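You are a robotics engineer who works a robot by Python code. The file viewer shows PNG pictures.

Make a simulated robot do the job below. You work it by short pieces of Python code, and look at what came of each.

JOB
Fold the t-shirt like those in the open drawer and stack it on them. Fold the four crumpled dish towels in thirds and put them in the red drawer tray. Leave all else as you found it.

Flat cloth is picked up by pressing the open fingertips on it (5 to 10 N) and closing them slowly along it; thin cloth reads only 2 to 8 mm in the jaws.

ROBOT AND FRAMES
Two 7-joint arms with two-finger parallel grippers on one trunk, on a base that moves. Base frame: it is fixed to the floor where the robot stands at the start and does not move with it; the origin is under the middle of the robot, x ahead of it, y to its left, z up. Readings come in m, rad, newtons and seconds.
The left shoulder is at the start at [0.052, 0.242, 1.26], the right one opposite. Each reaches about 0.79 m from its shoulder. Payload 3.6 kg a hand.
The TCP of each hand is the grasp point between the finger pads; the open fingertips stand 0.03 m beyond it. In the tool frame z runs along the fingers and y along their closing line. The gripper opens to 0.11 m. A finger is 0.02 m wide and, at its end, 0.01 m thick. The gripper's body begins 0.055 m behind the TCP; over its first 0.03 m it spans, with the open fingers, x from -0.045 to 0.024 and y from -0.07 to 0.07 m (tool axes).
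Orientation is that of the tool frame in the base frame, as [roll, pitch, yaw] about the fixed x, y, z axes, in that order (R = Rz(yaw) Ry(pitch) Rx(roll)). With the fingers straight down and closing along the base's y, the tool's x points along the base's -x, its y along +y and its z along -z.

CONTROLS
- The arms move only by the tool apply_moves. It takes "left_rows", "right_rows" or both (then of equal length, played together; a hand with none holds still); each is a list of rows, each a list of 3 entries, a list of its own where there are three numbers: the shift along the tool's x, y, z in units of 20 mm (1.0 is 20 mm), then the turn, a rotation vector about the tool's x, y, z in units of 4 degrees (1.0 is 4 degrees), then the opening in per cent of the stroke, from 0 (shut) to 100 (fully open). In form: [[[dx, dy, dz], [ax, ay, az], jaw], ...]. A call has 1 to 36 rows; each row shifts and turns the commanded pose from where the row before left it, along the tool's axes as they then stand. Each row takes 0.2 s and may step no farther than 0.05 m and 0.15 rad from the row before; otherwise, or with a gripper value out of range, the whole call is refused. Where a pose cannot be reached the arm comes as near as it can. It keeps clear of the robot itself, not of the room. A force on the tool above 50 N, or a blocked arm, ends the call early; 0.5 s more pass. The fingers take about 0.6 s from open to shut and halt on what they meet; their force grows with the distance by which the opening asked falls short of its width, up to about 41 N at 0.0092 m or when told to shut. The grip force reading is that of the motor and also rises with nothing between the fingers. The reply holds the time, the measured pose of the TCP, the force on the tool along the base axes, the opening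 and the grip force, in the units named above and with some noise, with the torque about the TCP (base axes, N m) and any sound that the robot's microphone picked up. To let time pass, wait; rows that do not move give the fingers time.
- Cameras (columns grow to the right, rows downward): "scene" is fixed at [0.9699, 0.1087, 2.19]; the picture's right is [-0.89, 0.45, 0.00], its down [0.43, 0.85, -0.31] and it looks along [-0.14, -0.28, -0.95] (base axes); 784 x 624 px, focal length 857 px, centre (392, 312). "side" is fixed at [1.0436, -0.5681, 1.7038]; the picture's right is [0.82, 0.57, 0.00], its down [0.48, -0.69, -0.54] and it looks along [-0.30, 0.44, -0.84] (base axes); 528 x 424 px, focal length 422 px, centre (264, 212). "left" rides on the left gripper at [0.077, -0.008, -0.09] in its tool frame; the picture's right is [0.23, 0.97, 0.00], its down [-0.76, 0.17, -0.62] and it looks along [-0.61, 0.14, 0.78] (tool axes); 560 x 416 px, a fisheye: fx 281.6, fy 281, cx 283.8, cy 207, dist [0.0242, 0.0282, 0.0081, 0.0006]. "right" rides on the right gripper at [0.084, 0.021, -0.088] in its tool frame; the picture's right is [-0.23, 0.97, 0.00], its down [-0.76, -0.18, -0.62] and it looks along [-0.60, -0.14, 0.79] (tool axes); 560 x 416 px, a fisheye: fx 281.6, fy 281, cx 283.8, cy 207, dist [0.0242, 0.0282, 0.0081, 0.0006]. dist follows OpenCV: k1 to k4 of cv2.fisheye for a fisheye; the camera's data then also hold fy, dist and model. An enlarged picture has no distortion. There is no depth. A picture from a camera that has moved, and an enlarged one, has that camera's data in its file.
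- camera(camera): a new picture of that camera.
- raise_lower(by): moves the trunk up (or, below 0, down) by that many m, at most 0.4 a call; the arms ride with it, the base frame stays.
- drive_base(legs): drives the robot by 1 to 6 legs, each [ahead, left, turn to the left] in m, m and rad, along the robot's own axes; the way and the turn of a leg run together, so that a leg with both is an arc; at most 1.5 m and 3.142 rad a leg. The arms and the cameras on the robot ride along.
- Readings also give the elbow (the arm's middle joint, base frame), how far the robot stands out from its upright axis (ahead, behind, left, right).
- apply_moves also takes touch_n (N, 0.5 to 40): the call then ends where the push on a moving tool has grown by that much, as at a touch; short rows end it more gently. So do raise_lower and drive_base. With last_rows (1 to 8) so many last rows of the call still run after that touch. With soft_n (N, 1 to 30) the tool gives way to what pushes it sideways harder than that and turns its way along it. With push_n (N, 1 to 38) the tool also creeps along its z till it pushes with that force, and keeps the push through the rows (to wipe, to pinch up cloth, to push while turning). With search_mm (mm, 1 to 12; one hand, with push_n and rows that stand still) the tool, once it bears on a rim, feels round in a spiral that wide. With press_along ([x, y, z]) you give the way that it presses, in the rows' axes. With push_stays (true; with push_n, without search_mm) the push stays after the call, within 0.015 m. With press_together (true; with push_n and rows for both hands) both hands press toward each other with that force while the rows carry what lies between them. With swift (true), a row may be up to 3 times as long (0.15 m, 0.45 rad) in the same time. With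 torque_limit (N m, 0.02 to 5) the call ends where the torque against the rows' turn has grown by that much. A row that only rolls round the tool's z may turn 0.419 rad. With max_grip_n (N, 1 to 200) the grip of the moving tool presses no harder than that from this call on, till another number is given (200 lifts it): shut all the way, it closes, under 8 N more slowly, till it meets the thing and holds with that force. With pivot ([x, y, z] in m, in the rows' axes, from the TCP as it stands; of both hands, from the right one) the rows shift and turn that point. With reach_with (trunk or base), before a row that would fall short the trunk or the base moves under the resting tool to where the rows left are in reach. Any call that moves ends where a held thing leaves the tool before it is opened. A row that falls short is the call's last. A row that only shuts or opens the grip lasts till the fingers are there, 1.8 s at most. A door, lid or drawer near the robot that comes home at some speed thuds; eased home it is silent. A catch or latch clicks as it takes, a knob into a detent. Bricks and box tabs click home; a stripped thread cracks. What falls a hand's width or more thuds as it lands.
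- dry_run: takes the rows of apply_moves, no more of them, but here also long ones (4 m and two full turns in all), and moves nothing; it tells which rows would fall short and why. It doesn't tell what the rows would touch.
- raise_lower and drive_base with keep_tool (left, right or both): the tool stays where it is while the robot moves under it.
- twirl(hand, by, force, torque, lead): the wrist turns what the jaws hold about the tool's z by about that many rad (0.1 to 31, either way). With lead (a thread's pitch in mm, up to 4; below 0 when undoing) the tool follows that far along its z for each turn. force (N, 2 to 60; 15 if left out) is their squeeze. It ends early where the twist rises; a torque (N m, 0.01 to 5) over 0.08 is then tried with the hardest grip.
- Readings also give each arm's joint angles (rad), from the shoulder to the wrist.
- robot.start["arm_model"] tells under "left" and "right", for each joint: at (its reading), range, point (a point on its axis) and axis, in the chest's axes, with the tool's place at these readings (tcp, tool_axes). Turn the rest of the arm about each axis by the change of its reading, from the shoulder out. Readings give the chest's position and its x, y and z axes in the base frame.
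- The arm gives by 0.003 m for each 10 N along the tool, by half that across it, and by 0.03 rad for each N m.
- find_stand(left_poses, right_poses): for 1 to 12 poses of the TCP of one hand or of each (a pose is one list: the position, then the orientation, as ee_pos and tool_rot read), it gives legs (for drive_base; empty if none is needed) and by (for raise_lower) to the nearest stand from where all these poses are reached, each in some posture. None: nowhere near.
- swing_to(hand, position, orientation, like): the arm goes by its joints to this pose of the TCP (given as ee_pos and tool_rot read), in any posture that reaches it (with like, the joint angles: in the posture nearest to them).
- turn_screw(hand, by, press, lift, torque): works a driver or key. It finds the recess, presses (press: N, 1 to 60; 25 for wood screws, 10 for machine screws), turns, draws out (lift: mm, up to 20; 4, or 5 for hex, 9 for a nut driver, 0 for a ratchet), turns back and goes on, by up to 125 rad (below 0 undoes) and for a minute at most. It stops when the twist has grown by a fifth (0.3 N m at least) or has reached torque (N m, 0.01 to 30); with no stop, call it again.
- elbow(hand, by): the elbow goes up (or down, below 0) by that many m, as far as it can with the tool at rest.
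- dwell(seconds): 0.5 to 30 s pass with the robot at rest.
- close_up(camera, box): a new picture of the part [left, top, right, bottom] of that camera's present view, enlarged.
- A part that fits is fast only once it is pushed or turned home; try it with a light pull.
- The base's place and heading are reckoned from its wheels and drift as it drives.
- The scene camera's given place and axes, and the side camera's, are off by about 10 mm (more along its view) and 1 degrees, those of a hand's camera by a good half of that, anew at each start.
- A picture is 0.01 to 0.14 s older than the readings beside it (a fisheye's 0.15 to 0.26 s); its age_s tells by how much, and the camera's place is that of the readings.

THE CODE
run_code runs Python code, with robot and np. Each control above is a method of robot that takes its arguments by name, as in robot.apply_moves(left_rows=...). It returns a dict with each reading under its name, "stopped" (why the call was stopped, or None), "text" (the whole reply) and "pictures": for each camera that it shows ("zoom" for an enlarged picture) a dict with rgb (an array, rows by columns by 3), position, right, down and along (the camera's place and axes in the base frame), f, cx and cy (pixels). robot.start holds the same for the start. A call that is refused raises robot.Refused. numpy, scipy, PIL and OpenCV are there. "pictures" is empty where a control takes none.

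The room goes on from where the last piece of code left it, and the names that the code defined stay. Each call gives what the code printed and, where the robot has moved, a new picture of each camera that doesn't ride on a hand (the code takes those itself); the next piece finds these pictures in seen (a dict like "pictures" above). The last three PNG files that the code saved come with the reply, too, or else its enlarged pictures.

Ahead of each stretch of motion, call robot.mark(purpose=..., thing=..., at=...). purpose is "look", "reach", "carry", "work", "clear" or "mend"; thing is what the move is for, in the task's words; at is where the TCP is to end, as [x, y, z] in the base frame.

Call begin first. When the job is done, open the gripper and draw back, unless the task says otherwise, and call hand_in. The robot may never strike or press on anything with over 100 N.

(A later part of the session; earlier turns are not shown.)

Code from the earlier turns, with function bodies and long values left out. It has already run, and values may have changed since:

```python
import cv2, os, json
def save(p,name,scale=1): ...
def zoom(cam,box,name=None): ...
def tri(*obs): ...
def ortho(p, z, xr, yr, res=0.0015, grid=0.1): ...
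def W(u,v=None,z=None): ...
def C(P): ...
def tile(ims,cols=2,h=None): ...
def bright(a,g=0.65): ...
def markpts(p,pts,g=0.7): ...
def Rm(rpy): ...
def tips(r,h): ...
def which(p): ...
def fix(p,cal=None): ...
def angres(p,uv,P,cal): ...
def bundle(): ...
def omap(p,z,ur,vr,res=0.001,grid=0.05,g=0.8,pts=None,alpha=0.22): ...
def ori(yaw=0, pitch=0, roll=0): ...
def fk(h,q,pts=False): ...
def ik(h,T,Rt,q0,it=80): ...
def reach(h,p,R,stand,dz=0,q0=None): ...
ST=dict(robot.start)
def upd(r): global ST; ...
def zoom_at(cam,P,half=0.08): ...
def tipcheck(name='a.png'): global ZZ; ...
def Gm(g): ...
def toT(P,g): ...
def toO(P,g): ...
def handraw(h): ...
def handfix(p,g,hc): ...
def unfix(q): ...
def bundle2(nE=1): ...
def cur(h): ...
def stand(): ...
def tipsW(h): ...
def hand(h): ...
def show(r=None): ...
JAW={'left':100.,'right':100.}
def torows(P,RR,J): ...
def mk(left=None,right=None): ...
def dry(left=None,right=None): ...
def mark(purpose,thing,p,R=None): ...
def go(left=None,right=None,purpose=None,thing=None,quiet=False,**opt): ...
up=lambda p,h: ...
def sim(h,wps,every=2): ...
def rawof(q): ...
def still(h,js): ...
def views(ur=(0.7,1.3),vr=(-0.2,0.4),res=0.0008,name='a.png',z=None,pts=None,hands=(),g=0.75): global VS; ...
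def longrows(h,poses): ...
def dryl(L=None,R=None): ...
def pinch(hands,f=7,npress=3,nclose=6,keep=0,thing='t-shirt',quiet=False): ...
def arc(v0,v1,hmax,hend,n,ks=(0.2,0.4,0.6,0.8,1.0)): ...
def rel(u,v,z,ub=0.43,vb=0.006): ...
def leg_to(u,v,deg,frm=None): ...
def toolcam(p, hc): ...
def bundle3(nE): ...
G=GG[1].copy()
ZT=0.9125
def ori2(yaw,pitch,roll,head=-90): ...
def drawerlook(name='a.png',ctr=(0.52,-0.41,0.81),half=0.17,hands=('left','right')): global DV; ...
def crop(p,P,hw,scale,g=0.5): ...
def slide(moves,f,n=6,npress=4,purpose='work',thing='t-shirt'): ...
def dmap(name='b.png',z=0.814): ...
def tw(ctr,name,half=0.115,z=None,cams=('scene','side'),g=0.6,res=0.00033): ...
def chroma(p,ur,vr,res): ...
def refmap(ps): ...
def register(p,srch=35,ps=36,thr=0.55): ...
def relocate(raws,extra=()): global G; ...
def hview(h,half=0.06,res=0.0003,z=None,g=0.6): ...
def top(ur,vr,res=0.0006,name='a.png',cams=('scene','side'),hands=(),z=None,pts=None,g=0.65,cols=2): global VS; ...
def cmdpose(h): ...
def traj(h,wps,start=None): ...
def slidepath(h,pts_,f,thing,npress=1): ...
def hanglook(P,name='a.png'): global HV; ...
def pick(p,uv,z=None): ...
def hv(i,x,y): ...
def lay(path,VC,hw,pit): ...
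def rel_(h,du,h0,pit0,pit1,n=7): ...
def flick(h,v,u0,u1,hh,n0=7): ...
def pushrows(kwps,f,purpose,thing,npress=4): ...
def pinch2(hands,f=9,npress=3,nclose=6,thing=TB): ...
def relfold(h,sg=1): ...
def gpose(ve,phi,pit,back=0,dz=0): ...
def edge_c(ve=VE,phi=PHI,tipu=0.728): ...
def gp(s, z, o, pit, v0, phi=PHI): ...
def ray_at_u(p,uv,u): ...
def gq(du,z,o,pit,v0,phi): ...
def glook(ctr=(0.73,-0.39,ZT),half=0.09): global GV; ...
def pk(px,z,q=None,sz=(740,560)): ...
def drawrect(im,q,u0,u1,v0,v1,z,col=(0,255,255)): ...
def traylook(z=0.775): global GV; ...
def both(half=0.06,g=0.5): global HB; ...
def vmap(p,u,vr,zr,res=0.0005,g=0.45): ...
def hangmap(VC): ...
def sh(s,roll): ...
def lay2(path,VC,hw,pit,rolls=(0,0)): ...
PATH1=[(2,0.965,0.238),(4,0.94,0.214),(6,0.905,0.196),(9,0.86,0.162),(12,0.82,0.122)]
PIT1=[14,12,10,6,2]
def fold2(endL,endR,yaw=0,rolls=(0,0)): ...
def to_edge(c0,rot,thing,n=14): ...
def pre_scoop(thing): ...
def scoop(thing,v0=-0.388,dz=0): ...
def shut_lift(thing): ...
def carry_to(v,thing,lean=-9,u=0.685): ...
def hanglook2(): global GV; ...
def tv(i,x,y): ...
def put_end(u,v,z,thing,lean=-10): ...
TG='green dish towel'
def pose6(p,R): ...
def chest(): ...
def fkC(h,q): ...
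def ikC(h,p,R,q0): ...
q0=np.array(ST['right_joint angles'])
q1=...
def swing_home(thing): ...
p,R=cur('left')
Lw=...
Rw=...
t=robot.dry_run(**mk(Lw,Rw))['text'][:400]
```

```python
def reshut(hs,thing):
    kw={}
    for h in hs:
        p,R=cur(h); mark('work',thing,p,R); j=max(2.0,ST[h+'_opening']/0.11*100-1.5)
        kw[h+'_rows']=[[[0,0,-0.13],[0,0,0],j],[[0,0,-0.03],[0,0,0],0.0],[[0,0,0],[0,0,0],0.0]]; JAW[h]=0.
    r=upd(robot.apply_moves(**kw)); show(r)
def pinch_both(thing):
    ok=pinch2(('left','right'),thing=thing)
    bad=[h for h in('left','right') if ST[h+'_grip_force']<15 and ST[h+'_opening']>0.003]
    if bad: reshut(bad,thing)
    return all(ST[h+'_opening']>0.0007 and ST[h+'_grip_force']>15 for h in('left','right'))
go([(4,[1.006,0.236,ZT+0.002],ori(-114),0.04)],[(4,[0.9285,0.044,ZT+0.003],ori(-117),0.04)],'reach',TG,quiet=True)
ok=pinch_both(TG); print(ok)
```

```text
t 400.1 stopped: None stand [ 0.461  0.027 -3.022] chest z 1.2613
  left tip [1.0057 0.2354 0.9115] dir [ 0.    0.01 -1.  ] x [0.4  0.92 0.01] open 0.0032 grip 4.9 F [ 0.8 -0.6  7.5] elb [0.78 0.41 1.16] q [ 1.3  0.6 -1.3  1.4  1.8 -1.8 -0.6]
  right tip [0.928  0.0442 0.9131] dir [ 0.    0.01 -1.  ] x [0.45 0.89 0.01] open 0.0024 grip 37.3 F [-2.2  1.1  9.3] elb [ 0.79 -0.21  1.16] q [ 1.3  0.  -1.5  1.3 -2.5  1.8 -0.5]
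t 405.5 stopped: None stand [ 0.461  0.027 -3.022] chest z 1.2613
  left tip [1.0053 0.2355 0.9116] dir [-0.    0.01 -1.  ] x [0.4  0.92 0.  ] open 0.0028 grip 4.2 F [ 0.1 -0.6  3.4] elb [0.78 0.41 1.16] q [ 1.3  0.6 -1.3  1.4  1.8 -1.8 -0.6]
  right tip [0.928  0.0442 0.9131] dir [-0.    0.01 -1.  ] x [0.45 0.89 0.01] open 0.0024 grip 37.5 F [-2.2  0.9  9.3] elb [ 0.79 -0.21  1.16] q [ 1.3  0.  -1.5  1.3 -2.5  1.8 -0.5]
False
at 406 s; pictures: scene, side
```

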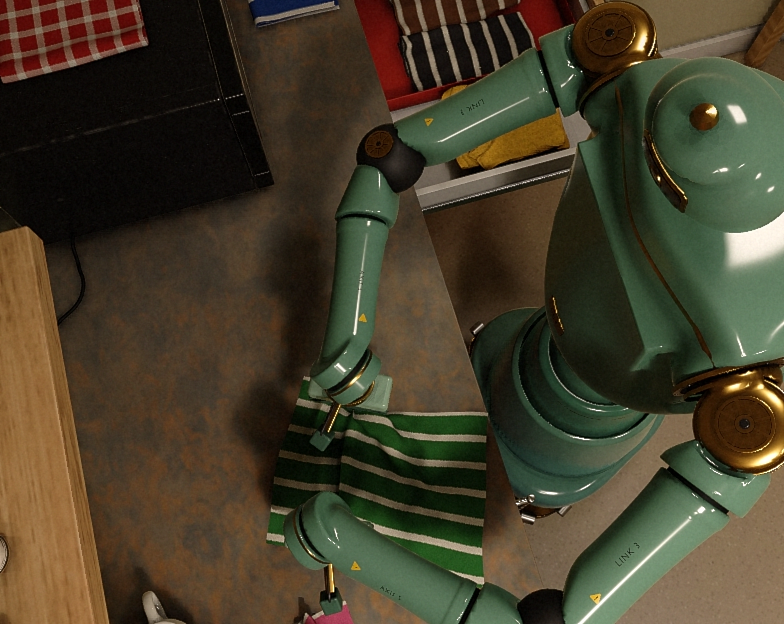

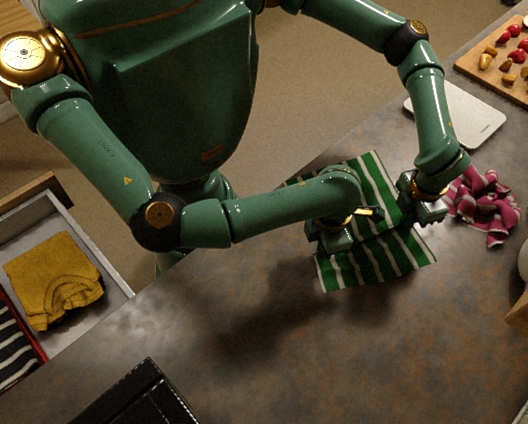

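```python
q=zoom('left',[190,110,390,258]); save(cv2.resize(bright(q,0.5),(700,530)),'a.png')
p,R=cur('left'); mark('work',TG,p,R)
r=upd(robot.apply_moves(left_rows=[[[0,0,-0.03],[0,0,0],0.0],[[0,0,-0.03],[0,0,0],0.0]])); show(r)
```

```text
t 406.2 stopped: None stand [ 0.461  0.027 -3.022] chest z 1.2613
  left tip [1.0048 0.2364 0.9129] dir [-0.    0.01 -1.  ] x [0.4  0.92 0.  ] open 0.0028 grip 4.3 F [-0.8 -0.7  1. ] elb [0.78 0.41 1.16] q [ 1.3  0.6 -1.3  1.4  1.8 -1.8 -0.6]
  right tip [0.928  0.0444 0.9131] dir [-0.    0.01 -1.  ] x [0.45 0.89 0.01] open 0.0024 grip 37.4 F [-2.4  0.7  9.7] elb [ 0.79 -0.21  1.16] q [ 1.3  0.  -1.5  1.3 -2.5  1.8 -0.5]
at 406 s; pictures: scene, side, a.png
```

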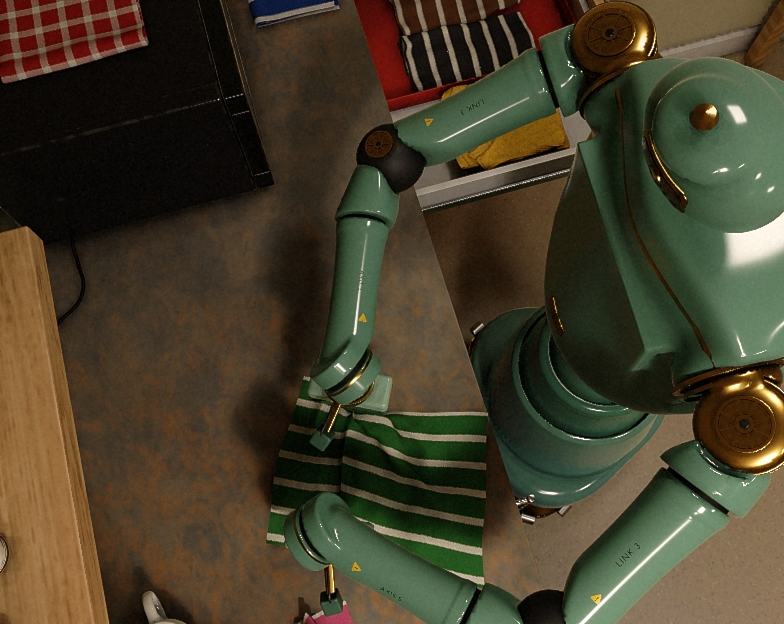

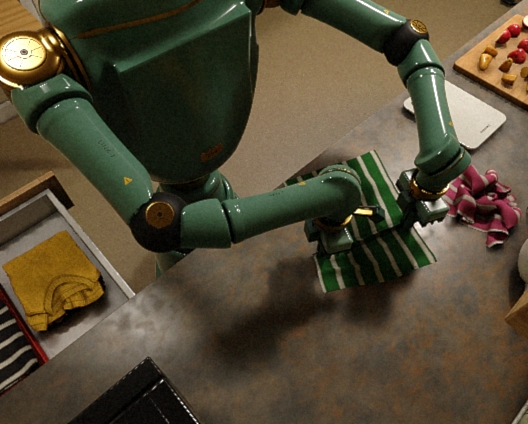

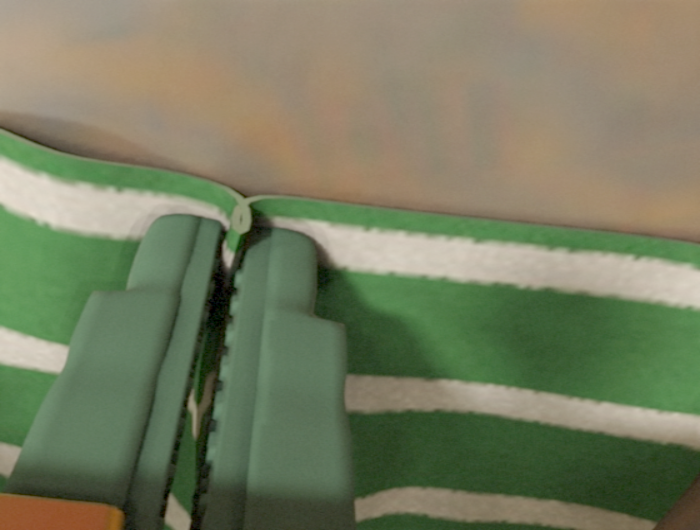

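```python
r=upd(robot.apply_moves(left_rows=[[[0,0,0.04],[0,0,0],6.5],[[0,0,-0.02],[0,0,0],0.0],[[0,0,-0.02],[0,0,0],0.0]])); JAW['left']=0.; show(r)
```

```text
t 408.1 stopped: None stand [ 0.461  0.027 -3.022] chest z 1.2613
  left tip [1.0054 0.2352 0.9122] dir [-0.    0.01 -1.  ] x [0.4  0.92 0.  ] open 0.0024 grip 28.9 F [-0.6  0.1  1.2] elb [0.78 0.41 1.16] q [ 1.3  0.6 -1.3  1.4  1.8 -1.8 -0.6]
  right tip [0.9281 0.0443 0.9131] dir [-0.    0.01 -1.  ] x [0.46 0.89 0.01] open 0.0024 grip 38.2 F [-2.4  0.9  9.7] elb [ 0.79 -0.21  1.16] q [ 1.3  0.  -1.5  1.3 -2.5  1.8 -0.5]
at 408 s; pictures: scene, side
```

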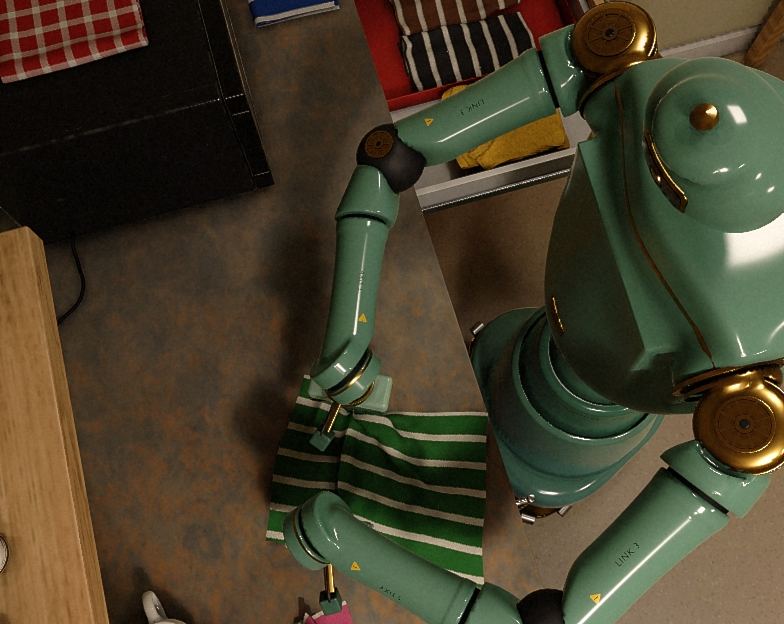

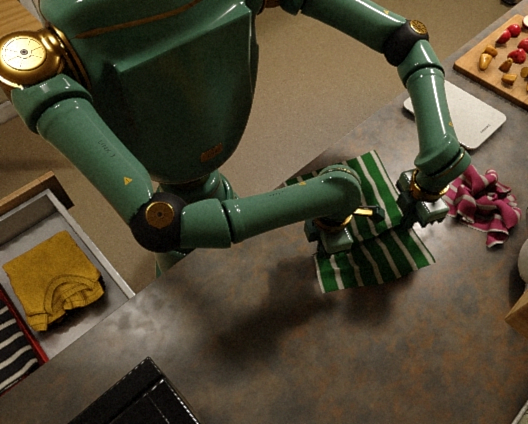

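```python
def lift_sq(VC,hw,thing,n=15):
    pl,Rl=cur('left'); pr,Rr=cur('right'); c0=(pl+pr)/2; d=pl-pr; h0=np.linalg.norm(d[:2])/2; a0=np.degrees(np.arctan2(-d[0],d[1]))
    yl=np.degrees(np.arctan2(-C(Rl[:,0])[0],C(Rl[:,0])[1]))-90; yr=np.degrees(np.arctan2(-C(Rr[:,0])[0],C(Rr[:,0])[1]))-90
    Lw=[];Rw=[]
    for t,k,h in((3,0.08,0.05),(int(n*0.55),0.5,0.175),(n-2,0.94,0.255),(n,1,0.262)):
        c=c0+(np.array([0.962,VC,0])-c0)*k; a=np.radians(a0*(1-k)); w=h0+(hw-h0)*k; e=np.array([-np.sin(a),np.cos(a)])
        Lw.append((t,[c[0]+w*e[0],c[1]+w*e[1],ZT+h],ori(yl+(-90-yl)*k,14*min(1,h/0.262)),0)); Rw.append((t,[c[0]-w*e[0],c[1]-w*e[1],ZT+h],ori(yr+(-90-yr)*k,14*min(1,h/0.262)),0))
    t=robot.dry_run(**mk(Lw,Rw))['text'][:400]; print(round(h0,4),round(a0,1),round(yl),round(yr),t)
    if 'every row' in t: return go(Lw,Rw,'work',thing)
VC=-0.03; hw=0.1055
r=lift_sq(VC,hw,TG)
GV=[zoom_at('side',W([0.965,VC,1.06]),0.18),zoom('left',[170,0,390,240])]
save(tile([cv2.resize(bright(q,0.5),(740,560)) for q in GV]),'a.png')
```

```text
0.103 -22.0 -114 -117 every row is in reach
t 411.6 stopped: None stand [ 0.461  0.027 -3.022] chest z 1.2604
  left tip [0.962  0.0759 1.1739] dir [ 0.24 -0.   -0.97] x [ 0.  1. -0.] open 0.0024 grip 29.0 F [-0.4 -1.3  0.4] elb [0.82 0.35 1.34] q [ 1.9  0.4 -1.5  1.7  2.3 -2.1  0.4]
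  right tip [ 0.9624 -0.1352  1.1735] dir [ 0.24 -0.   -0.97] x [-0.  1. -0.] open 0.002 grip 35.6 F [ 0.1  1.3 -0.1] elb [ 0.76 -0.38  1.33] q [ 1.9  0.6 -1.5  1.7 -2.2  2.  -1.2]
at 412 s; pictures: scene, side, a.png
```

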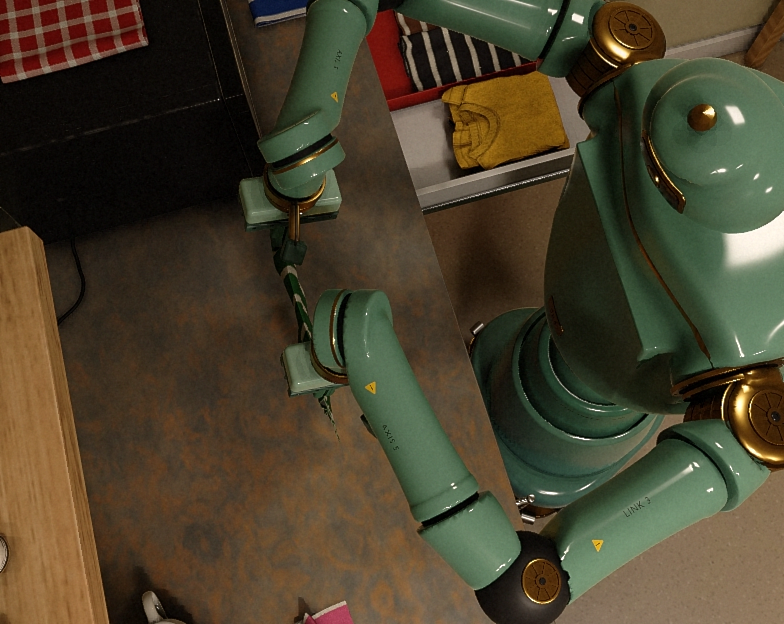

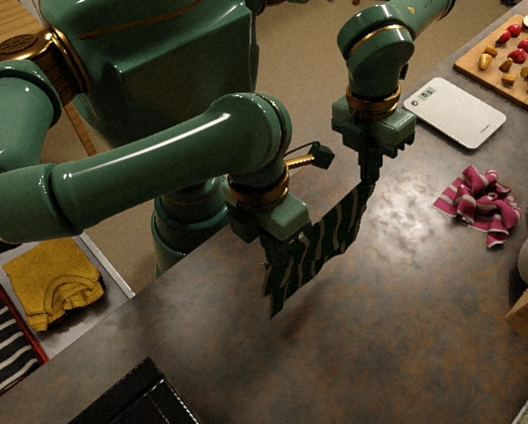

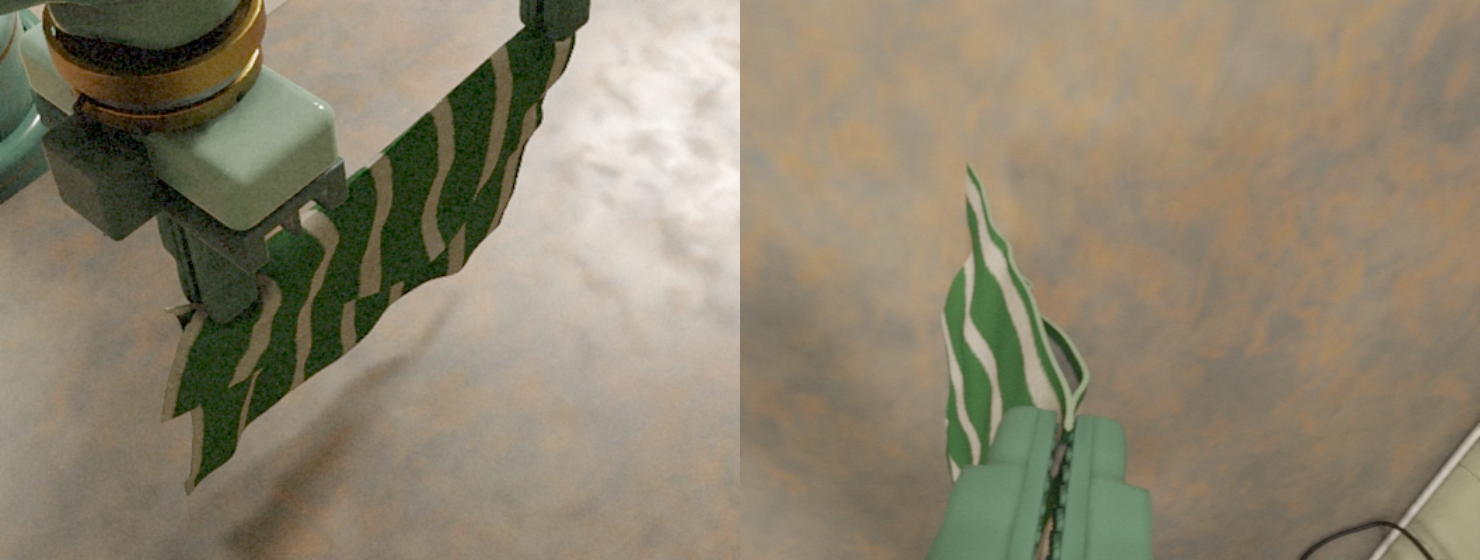

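```python
hw=0.1048
Lw,Rw=lay2(PATH1,VC,hw,PIT1)
t=robot.dry_run(**mk(Lw,Rw))['text'][:400]; print(t)
if 'every row' in t:
    go(Lw,Rw,'work',TG); top((0.76,1.04),(VC-0.18,VC+0.18),0.0005,g=0.55)
```

```text
every row is in reach
t 415.8 stopped: None stand [ 0.461  0.027 -3.022] chest z 1.2607
  left tip [0.8199 0.0748 1.0351] dir [ 0.04 -0.01 -1.  ] x [ 0.  1. -0.] open 0.0024 grip 28.8 F [-0.4 -0.8  0.7] elb [0.82 0.36 1.27] q [ 1.7  0.5 -1.6  2.1  2.1 -1.9  0.7]
  right tip [ 0.8195 -0.1349  1.0346] dir [ 0.04 -0.01 -1.  ] x [ 0.    1.   -0.01] open 0.002 grip 36.0 F [-0.1  0.7 -0.1] elb [ 0.74 -0.41  1.24] q [ 1.6  0.7 -1.5  2.2 -2.3  2.  -0.8]
at 416 s; pictures: scene, side, a.png
```

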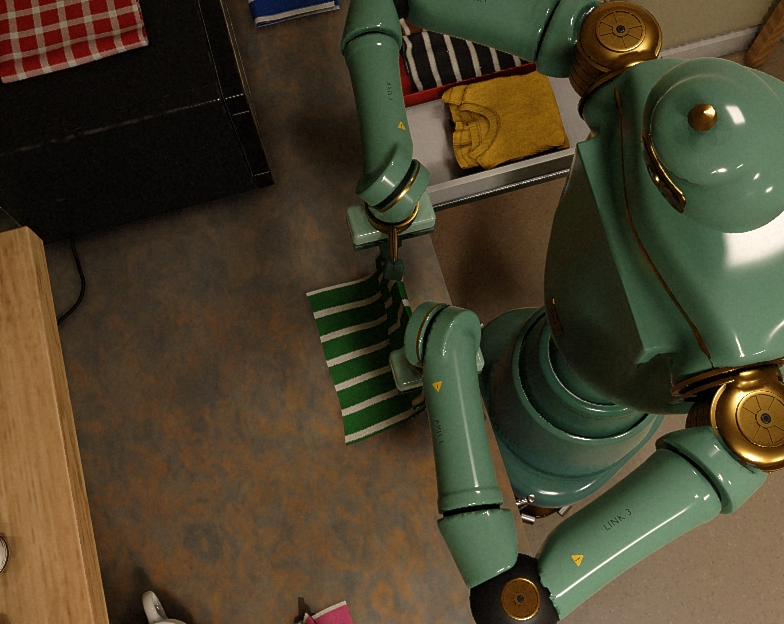

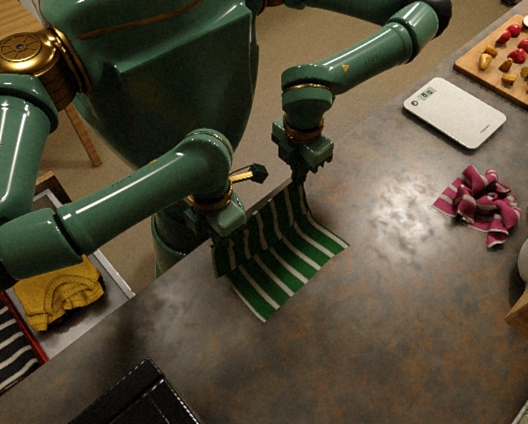

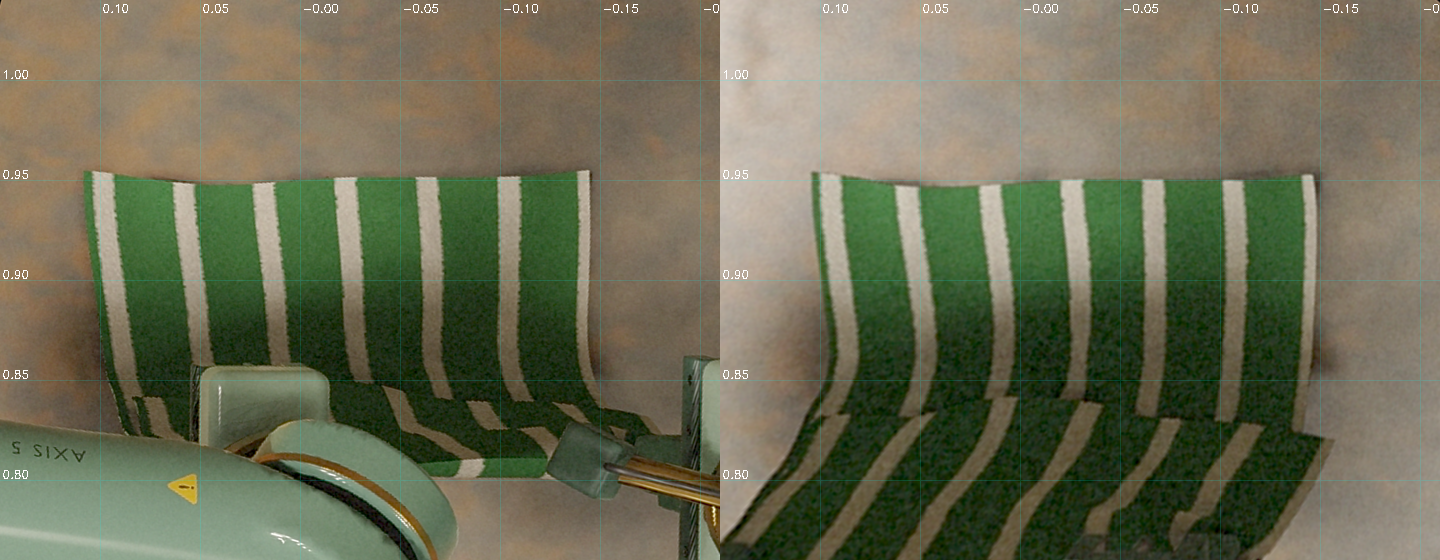

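```python
Lw,Rw=fold2((0.936,0.087),(0.936,-0.122),0)
t=robot.dry_run(**mk(Lw,Rw))['text'][:400]; print(t)
if 'every row' in t:
    r=go(Lw,Rw,'work',TG,quiet=True)
    Lw=relfold('left')+[(20,[0.97,0.27,ZT+0.09],ori(-110,0),0.0)]
    Rw=relfold('right')+[(20,[0.894,-0.02,ZT+0.03],ori(0,0),0.105)]
    t=robot.dry_run(**mk(Lw,Rw))['text'][:400]; print(t)
    if 'every row' in t and not r['stopped']:
        go(Lw,Rw,'clear',TG); top((0.78,1.02),(VC-0.17,VC+0.19),0.0005,g=0.55,hands=('right',))
```

```text
every row is in reach
every row is in reach
t 424.7 stopped: None stand [ 0.461  0.027 -3.022] chest z 1.2612
  left tip [0.9695 0.2697 1.0027] dir [-0.   -0.01 -1.  ] x [ 0.33  0.94 -0.01] open 0.0 grip 28.7 F [-0.5  0.1  0.9] elb [0.76 0.47 1.22] q [ 1.4  0.9 -1.4  1.7  2.1 -2.  -0.4]
  right tip [ 0.8947 -0.0206  0.9413] dir [-0. -0. -1.] x [-1.  0.  0.] open 0.1048 grip 0.1 F [-0.  -0.3 -0.3] elb [ 0.8  -0.29  1.23] q [ 1.6  0.3 -1.8  1.6 -2.1  1.6 -2.3]
at 425 s; pictures: scene, side, a.png
```

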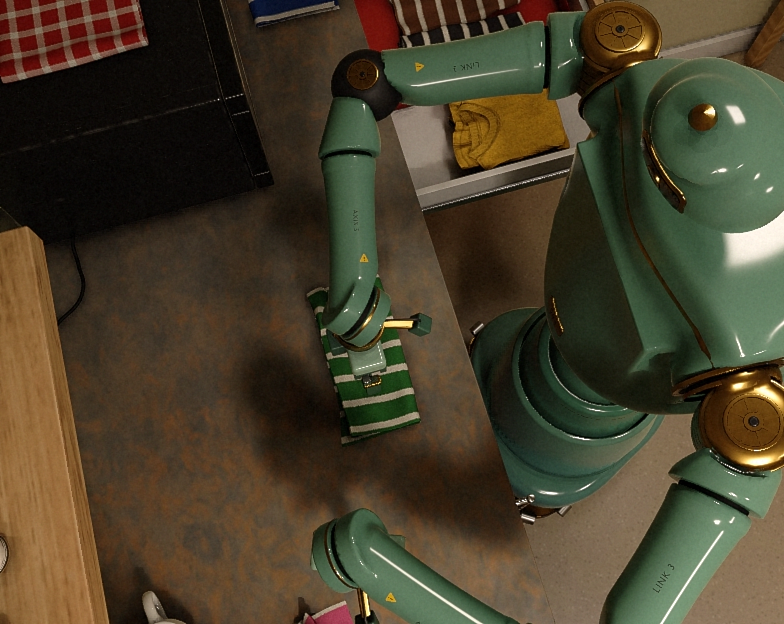

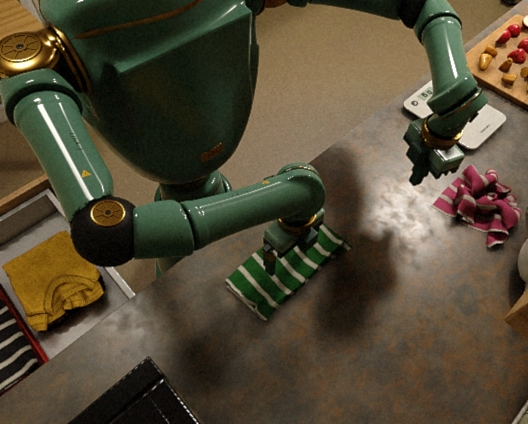

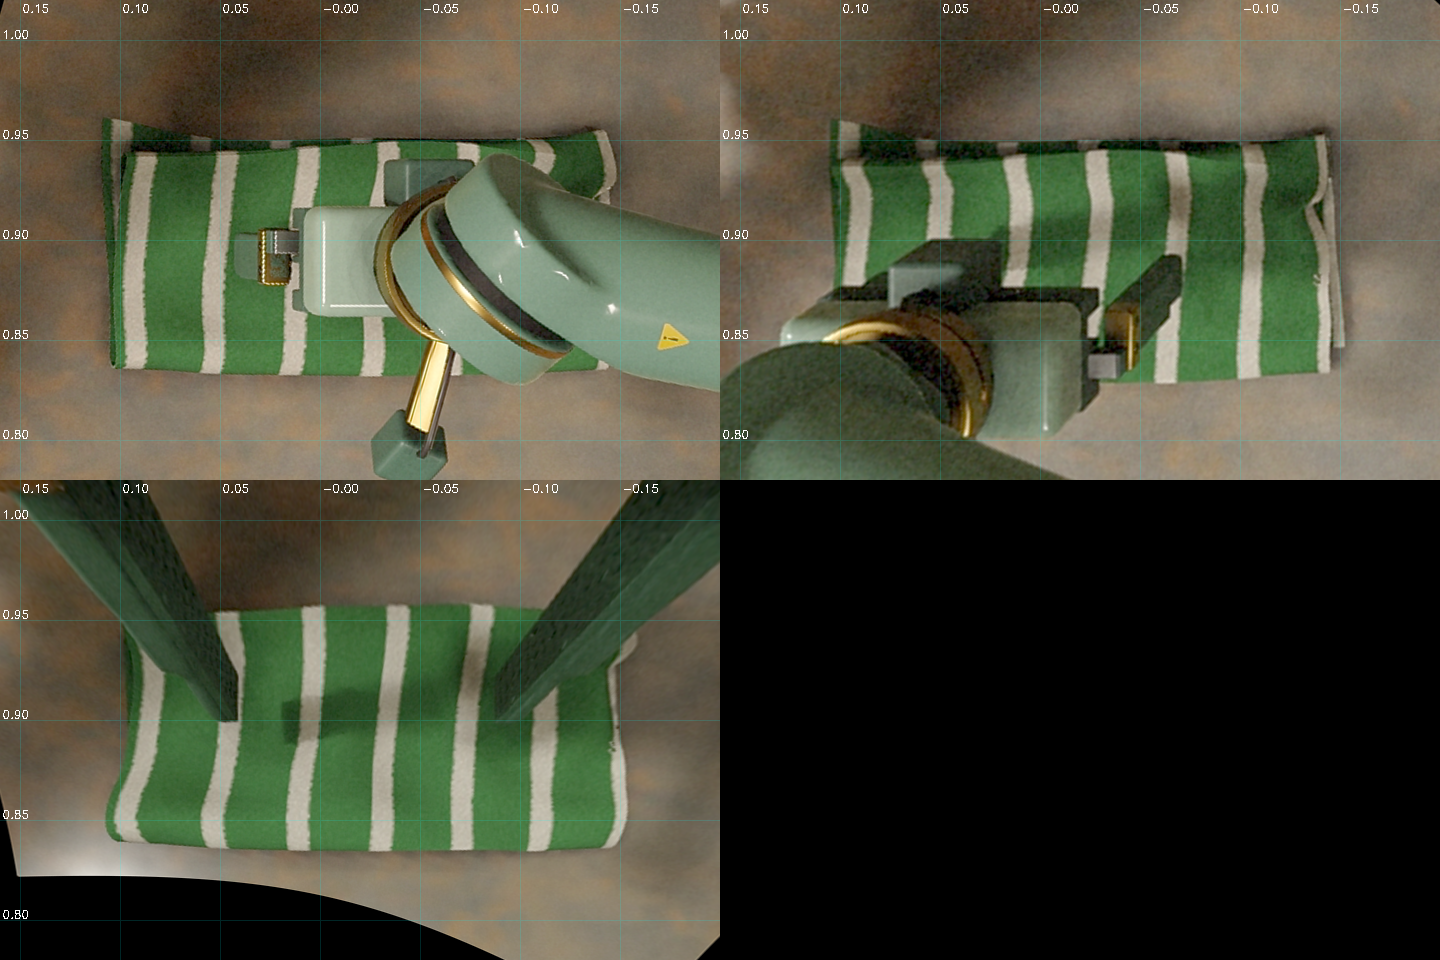

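```python
r=to_edge((0.892,-0.02),0,TG,13)
if r and not r['stopped']: pre_scoop(TG)
```

```text
t 429.3 stopped: None stand [ 0.461  0.027 -3.022] chest z 1.2604
  left tip [0.9692 0.2701 1.0026] dir [-0.   -0.01 -1.  ] x [ 0.33  0.94 -0.01] open 0.0 grip 29.0 F [-0.4  0.   1. ] elb [0.76 0.47 1.22] q [ 1.4  0.9 -1.4  1.7  2.1 -2.  -0.4]
  right tip [ 0.802  -0.3319  0.9147] dir [ 0.  0. -1.] x [-0.62  0.79 -0.  ] open 0.1044 grip 0.0 F [0.8 1.4 5.8] elb [ 0.59 -0.51  1.23] q [ 1.5  1.3 -1.8  2.1 -2.3  1.5 -1.8]
t 432.5 stopped: None stand [ 0.461  0.027 -3.022] chest z 1.2599
  left tip [0.9695 0.2702 1.0035] dir [-0.   -0.01 -1.  ] x [ 0.33  0.94 -0.01] open 0.0 grip 28.7 F [-0.5 -0.   0.7] elb [0.76 0.47 1.22] q [ 1.5  0.9 -1.4  1.7  2.1 -2.  -0.4]
  right tip [ 0.708  -0.4042  0.9187] dir [ 0.53  0.41 -0.74] x [-0.61  0.79  0.  ] open 0.1008 grip 0.1 F [-0.1 -0.3  0.1] elb [ 0.34 -0.49  1.23] q [ 1.7  2.1 -2.2  2.1 -1.3  0.6 -2.9]
at 433 s; pictures: scene, side, a.png
```

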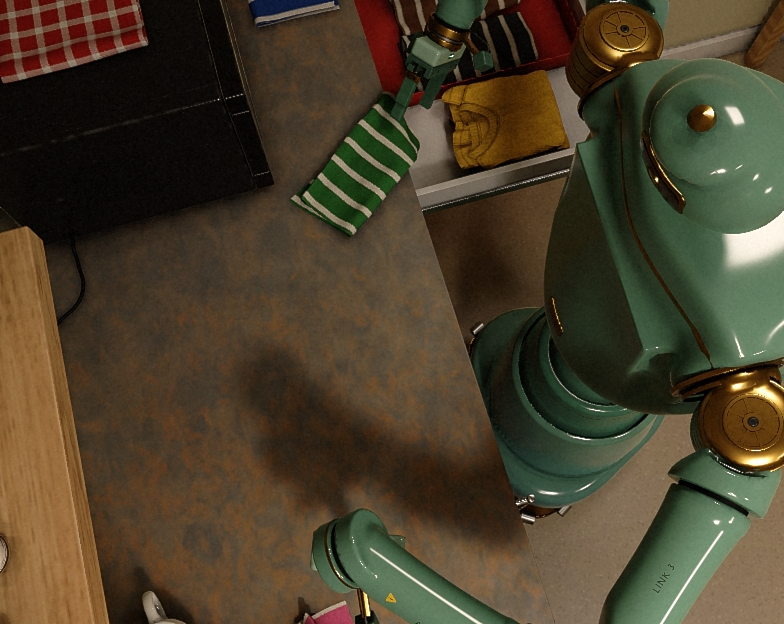

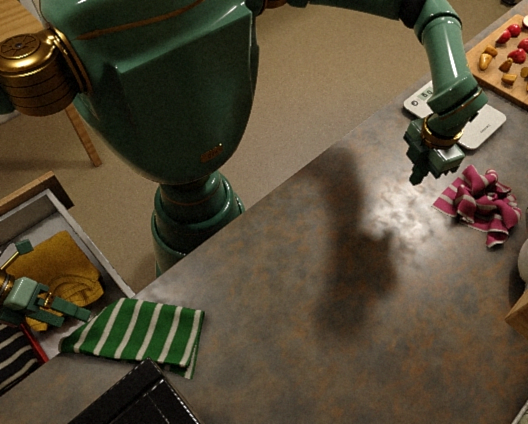

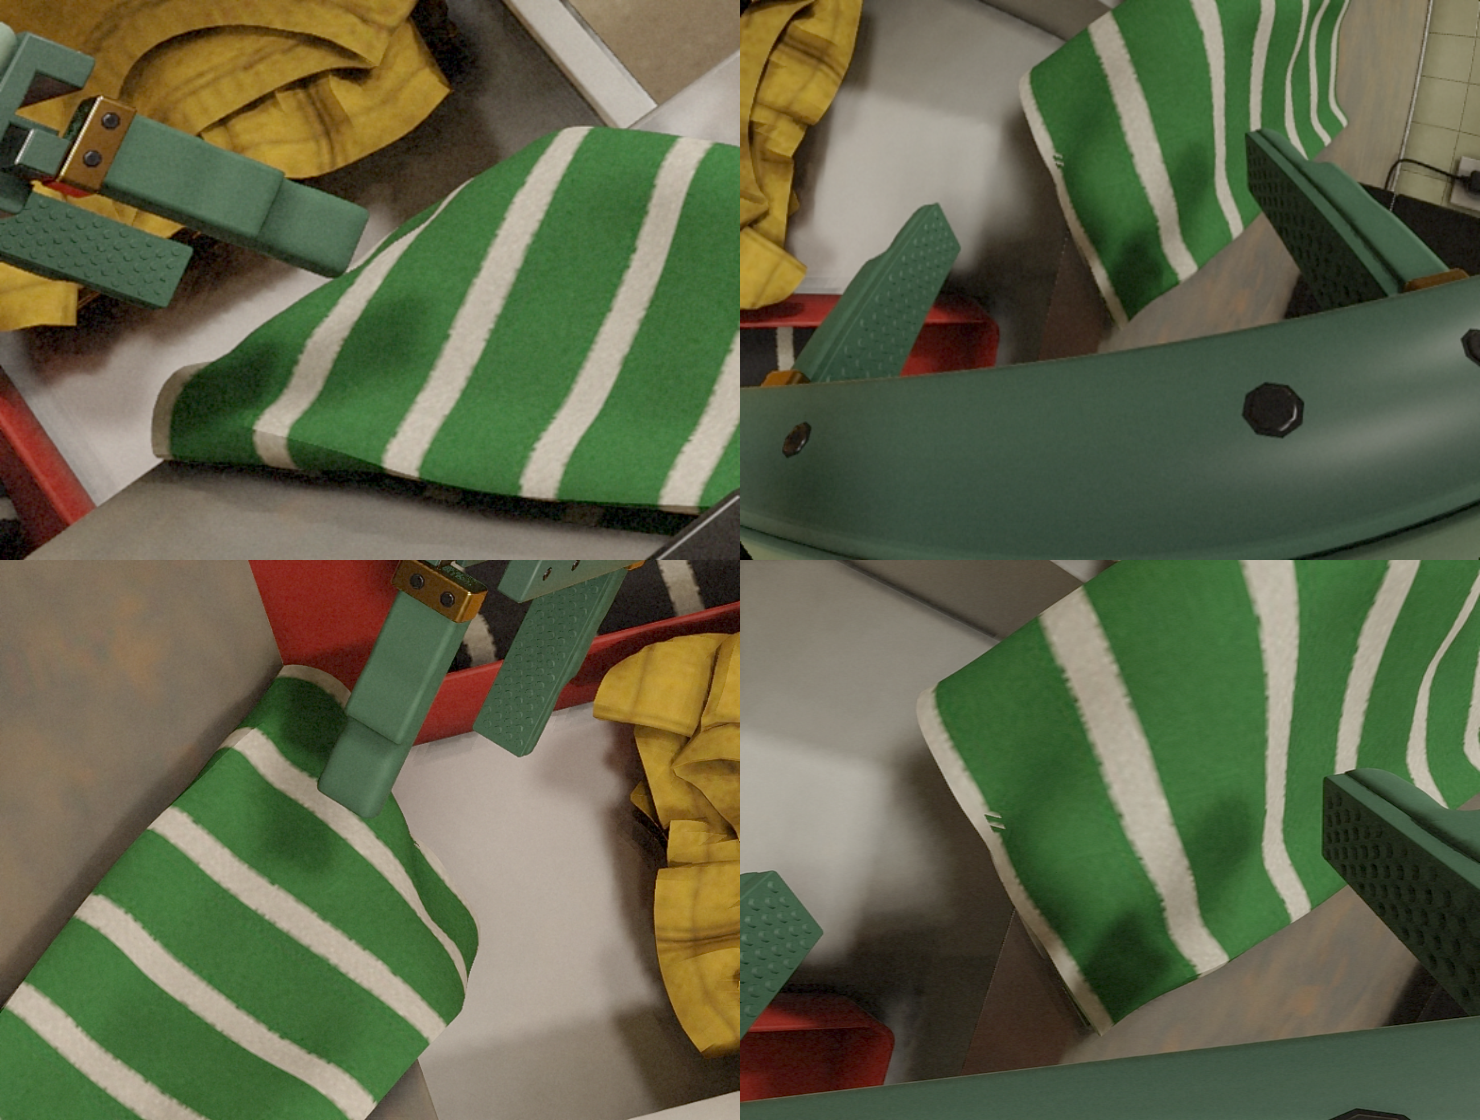

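```python
r=scoop(TG)
```

```text
t 436.5 stopped: None stand [ 0.461  0.027 -3.022] chest z 1.2607
  left tip [0.9696 0.27   1.0033] dir [-0.   -0.01 -1.  ] x [ 0.33  0.94 -0.01] open 0.0 grip 28.6 F [-0.5  0.1  1. ] elb [0.76 0.47 1.22] q [ 1.4  0.9 -1.4  1.7  2.1 -2.  -0.4]
  right tip [ 0.7526 -0.3816  0.943 ] dir [ 0.71  0.33 -0.62] x [-0.43  0.9  -0.  ] open 0.0448 grip 0.1 F [ 0.  -0.5  0.3] elb [ 0.37 -0.51  1.26] q [ 1.5  2.  -2.2  2.3 -1.1  0.1 -2.7]
at 437 s; pictures: scene, side, a.png
```

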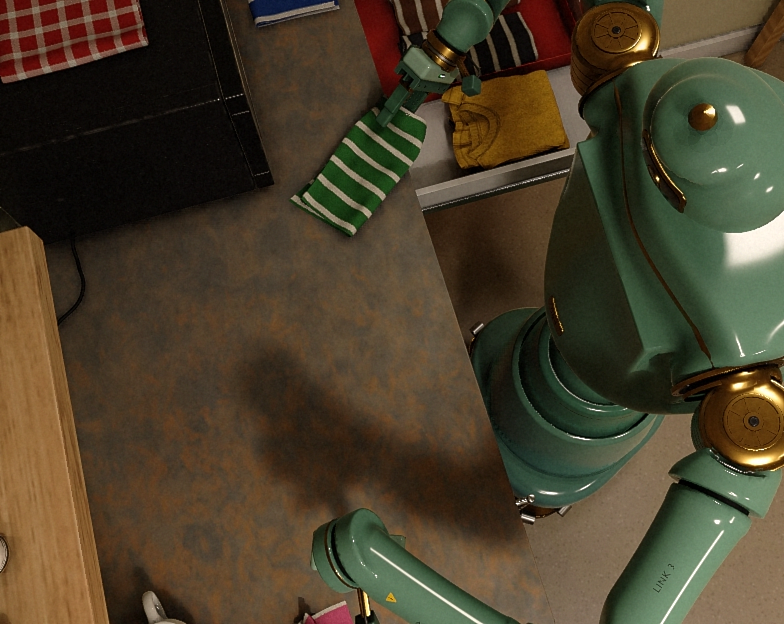

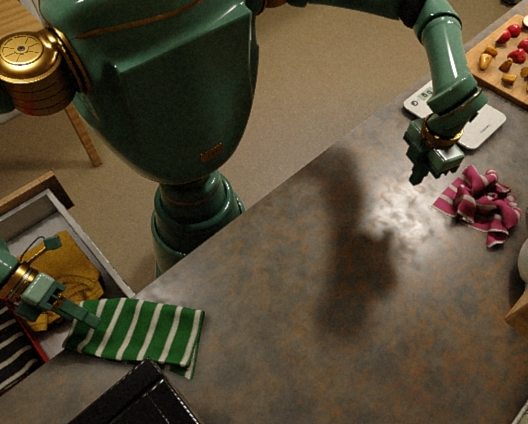

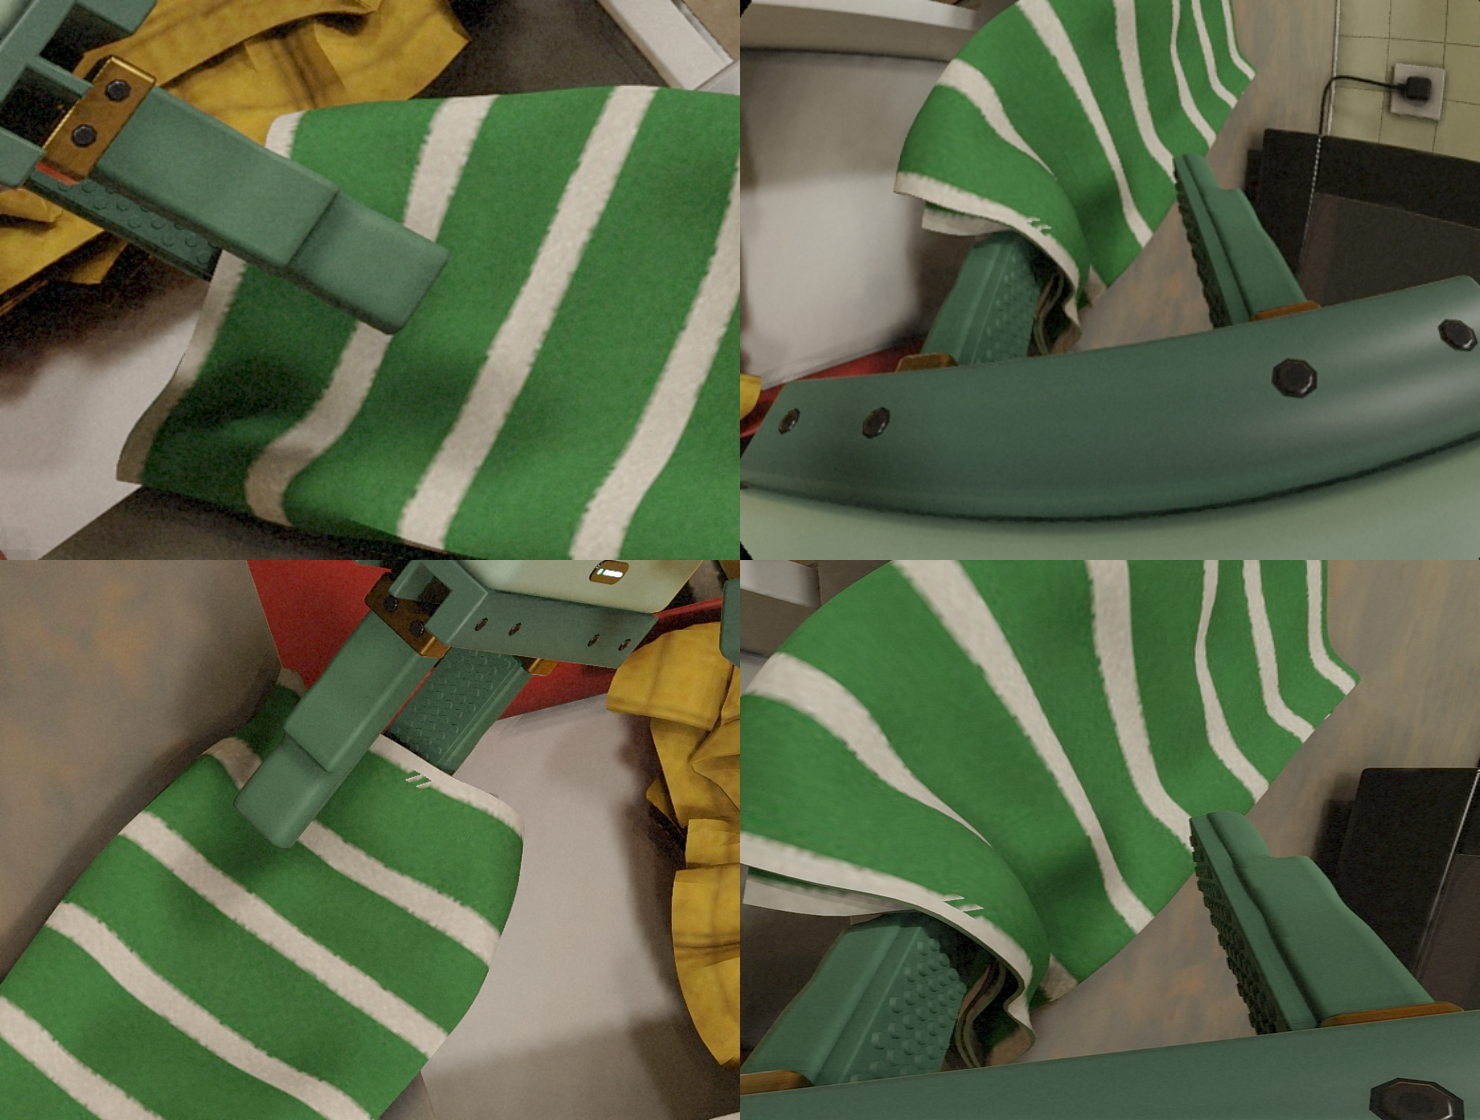

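```python
def shut_lift(thing,push=0.0):
    p,R=cur('right'); d=C(R[:,2])*push
    go(None,[(2,p+d*0.8+[0,0,0.001],None,0.022),(3,p+d,None,0.0),(5,p+d+[0,0,0.001],None,0.0)],'work',thing,quiet=True)
    print(ST['time_s'],ST['right_opening'],ST['right_grip_force'])
    if ST['right_opening']>0.0015 and ST['right_grip_force']>15:
        go(None,[(6,[0.762,-0.383,ZT+0.085],ori2(-90,35,0,head=25),0)],'carry',thing)
    glook((0.76,-0.37,ZT+0.03),0.12)
shut_lift(TG,0.005)
```

```text
437.7 0.0032 41.1
t 439.7 stopped: None stand [ 0.461  0.027 -3.022] chest z 1.2607
  left tip [0.9694 0.2697 1.0034] dir [-0.   -0.01 -1.  ] x [ 0.33  0.94 -0.01] open 0.0 grip 29.1 F [-0.6 -0.   0.8] elb [0.76 0.47 1.22] q [ 1.4  0.9 -1.4  1.7  2.1 -2.  -0.4]
  right tip [ 0.7615 -0.3825  0.9978] dir [ 0.52  0.25 -0.82] x [-0.42  0.91  0.  ] open 0.0032 grip 41.1 F [ 0.  -0.1  0. ] elb [ 0.49 -0.49  1.42] q [ 0.1  2.2 -0.9  2.4 -0.6 -0.1 -2.5]
at 440 s; pictures: scene, side, a.png
```

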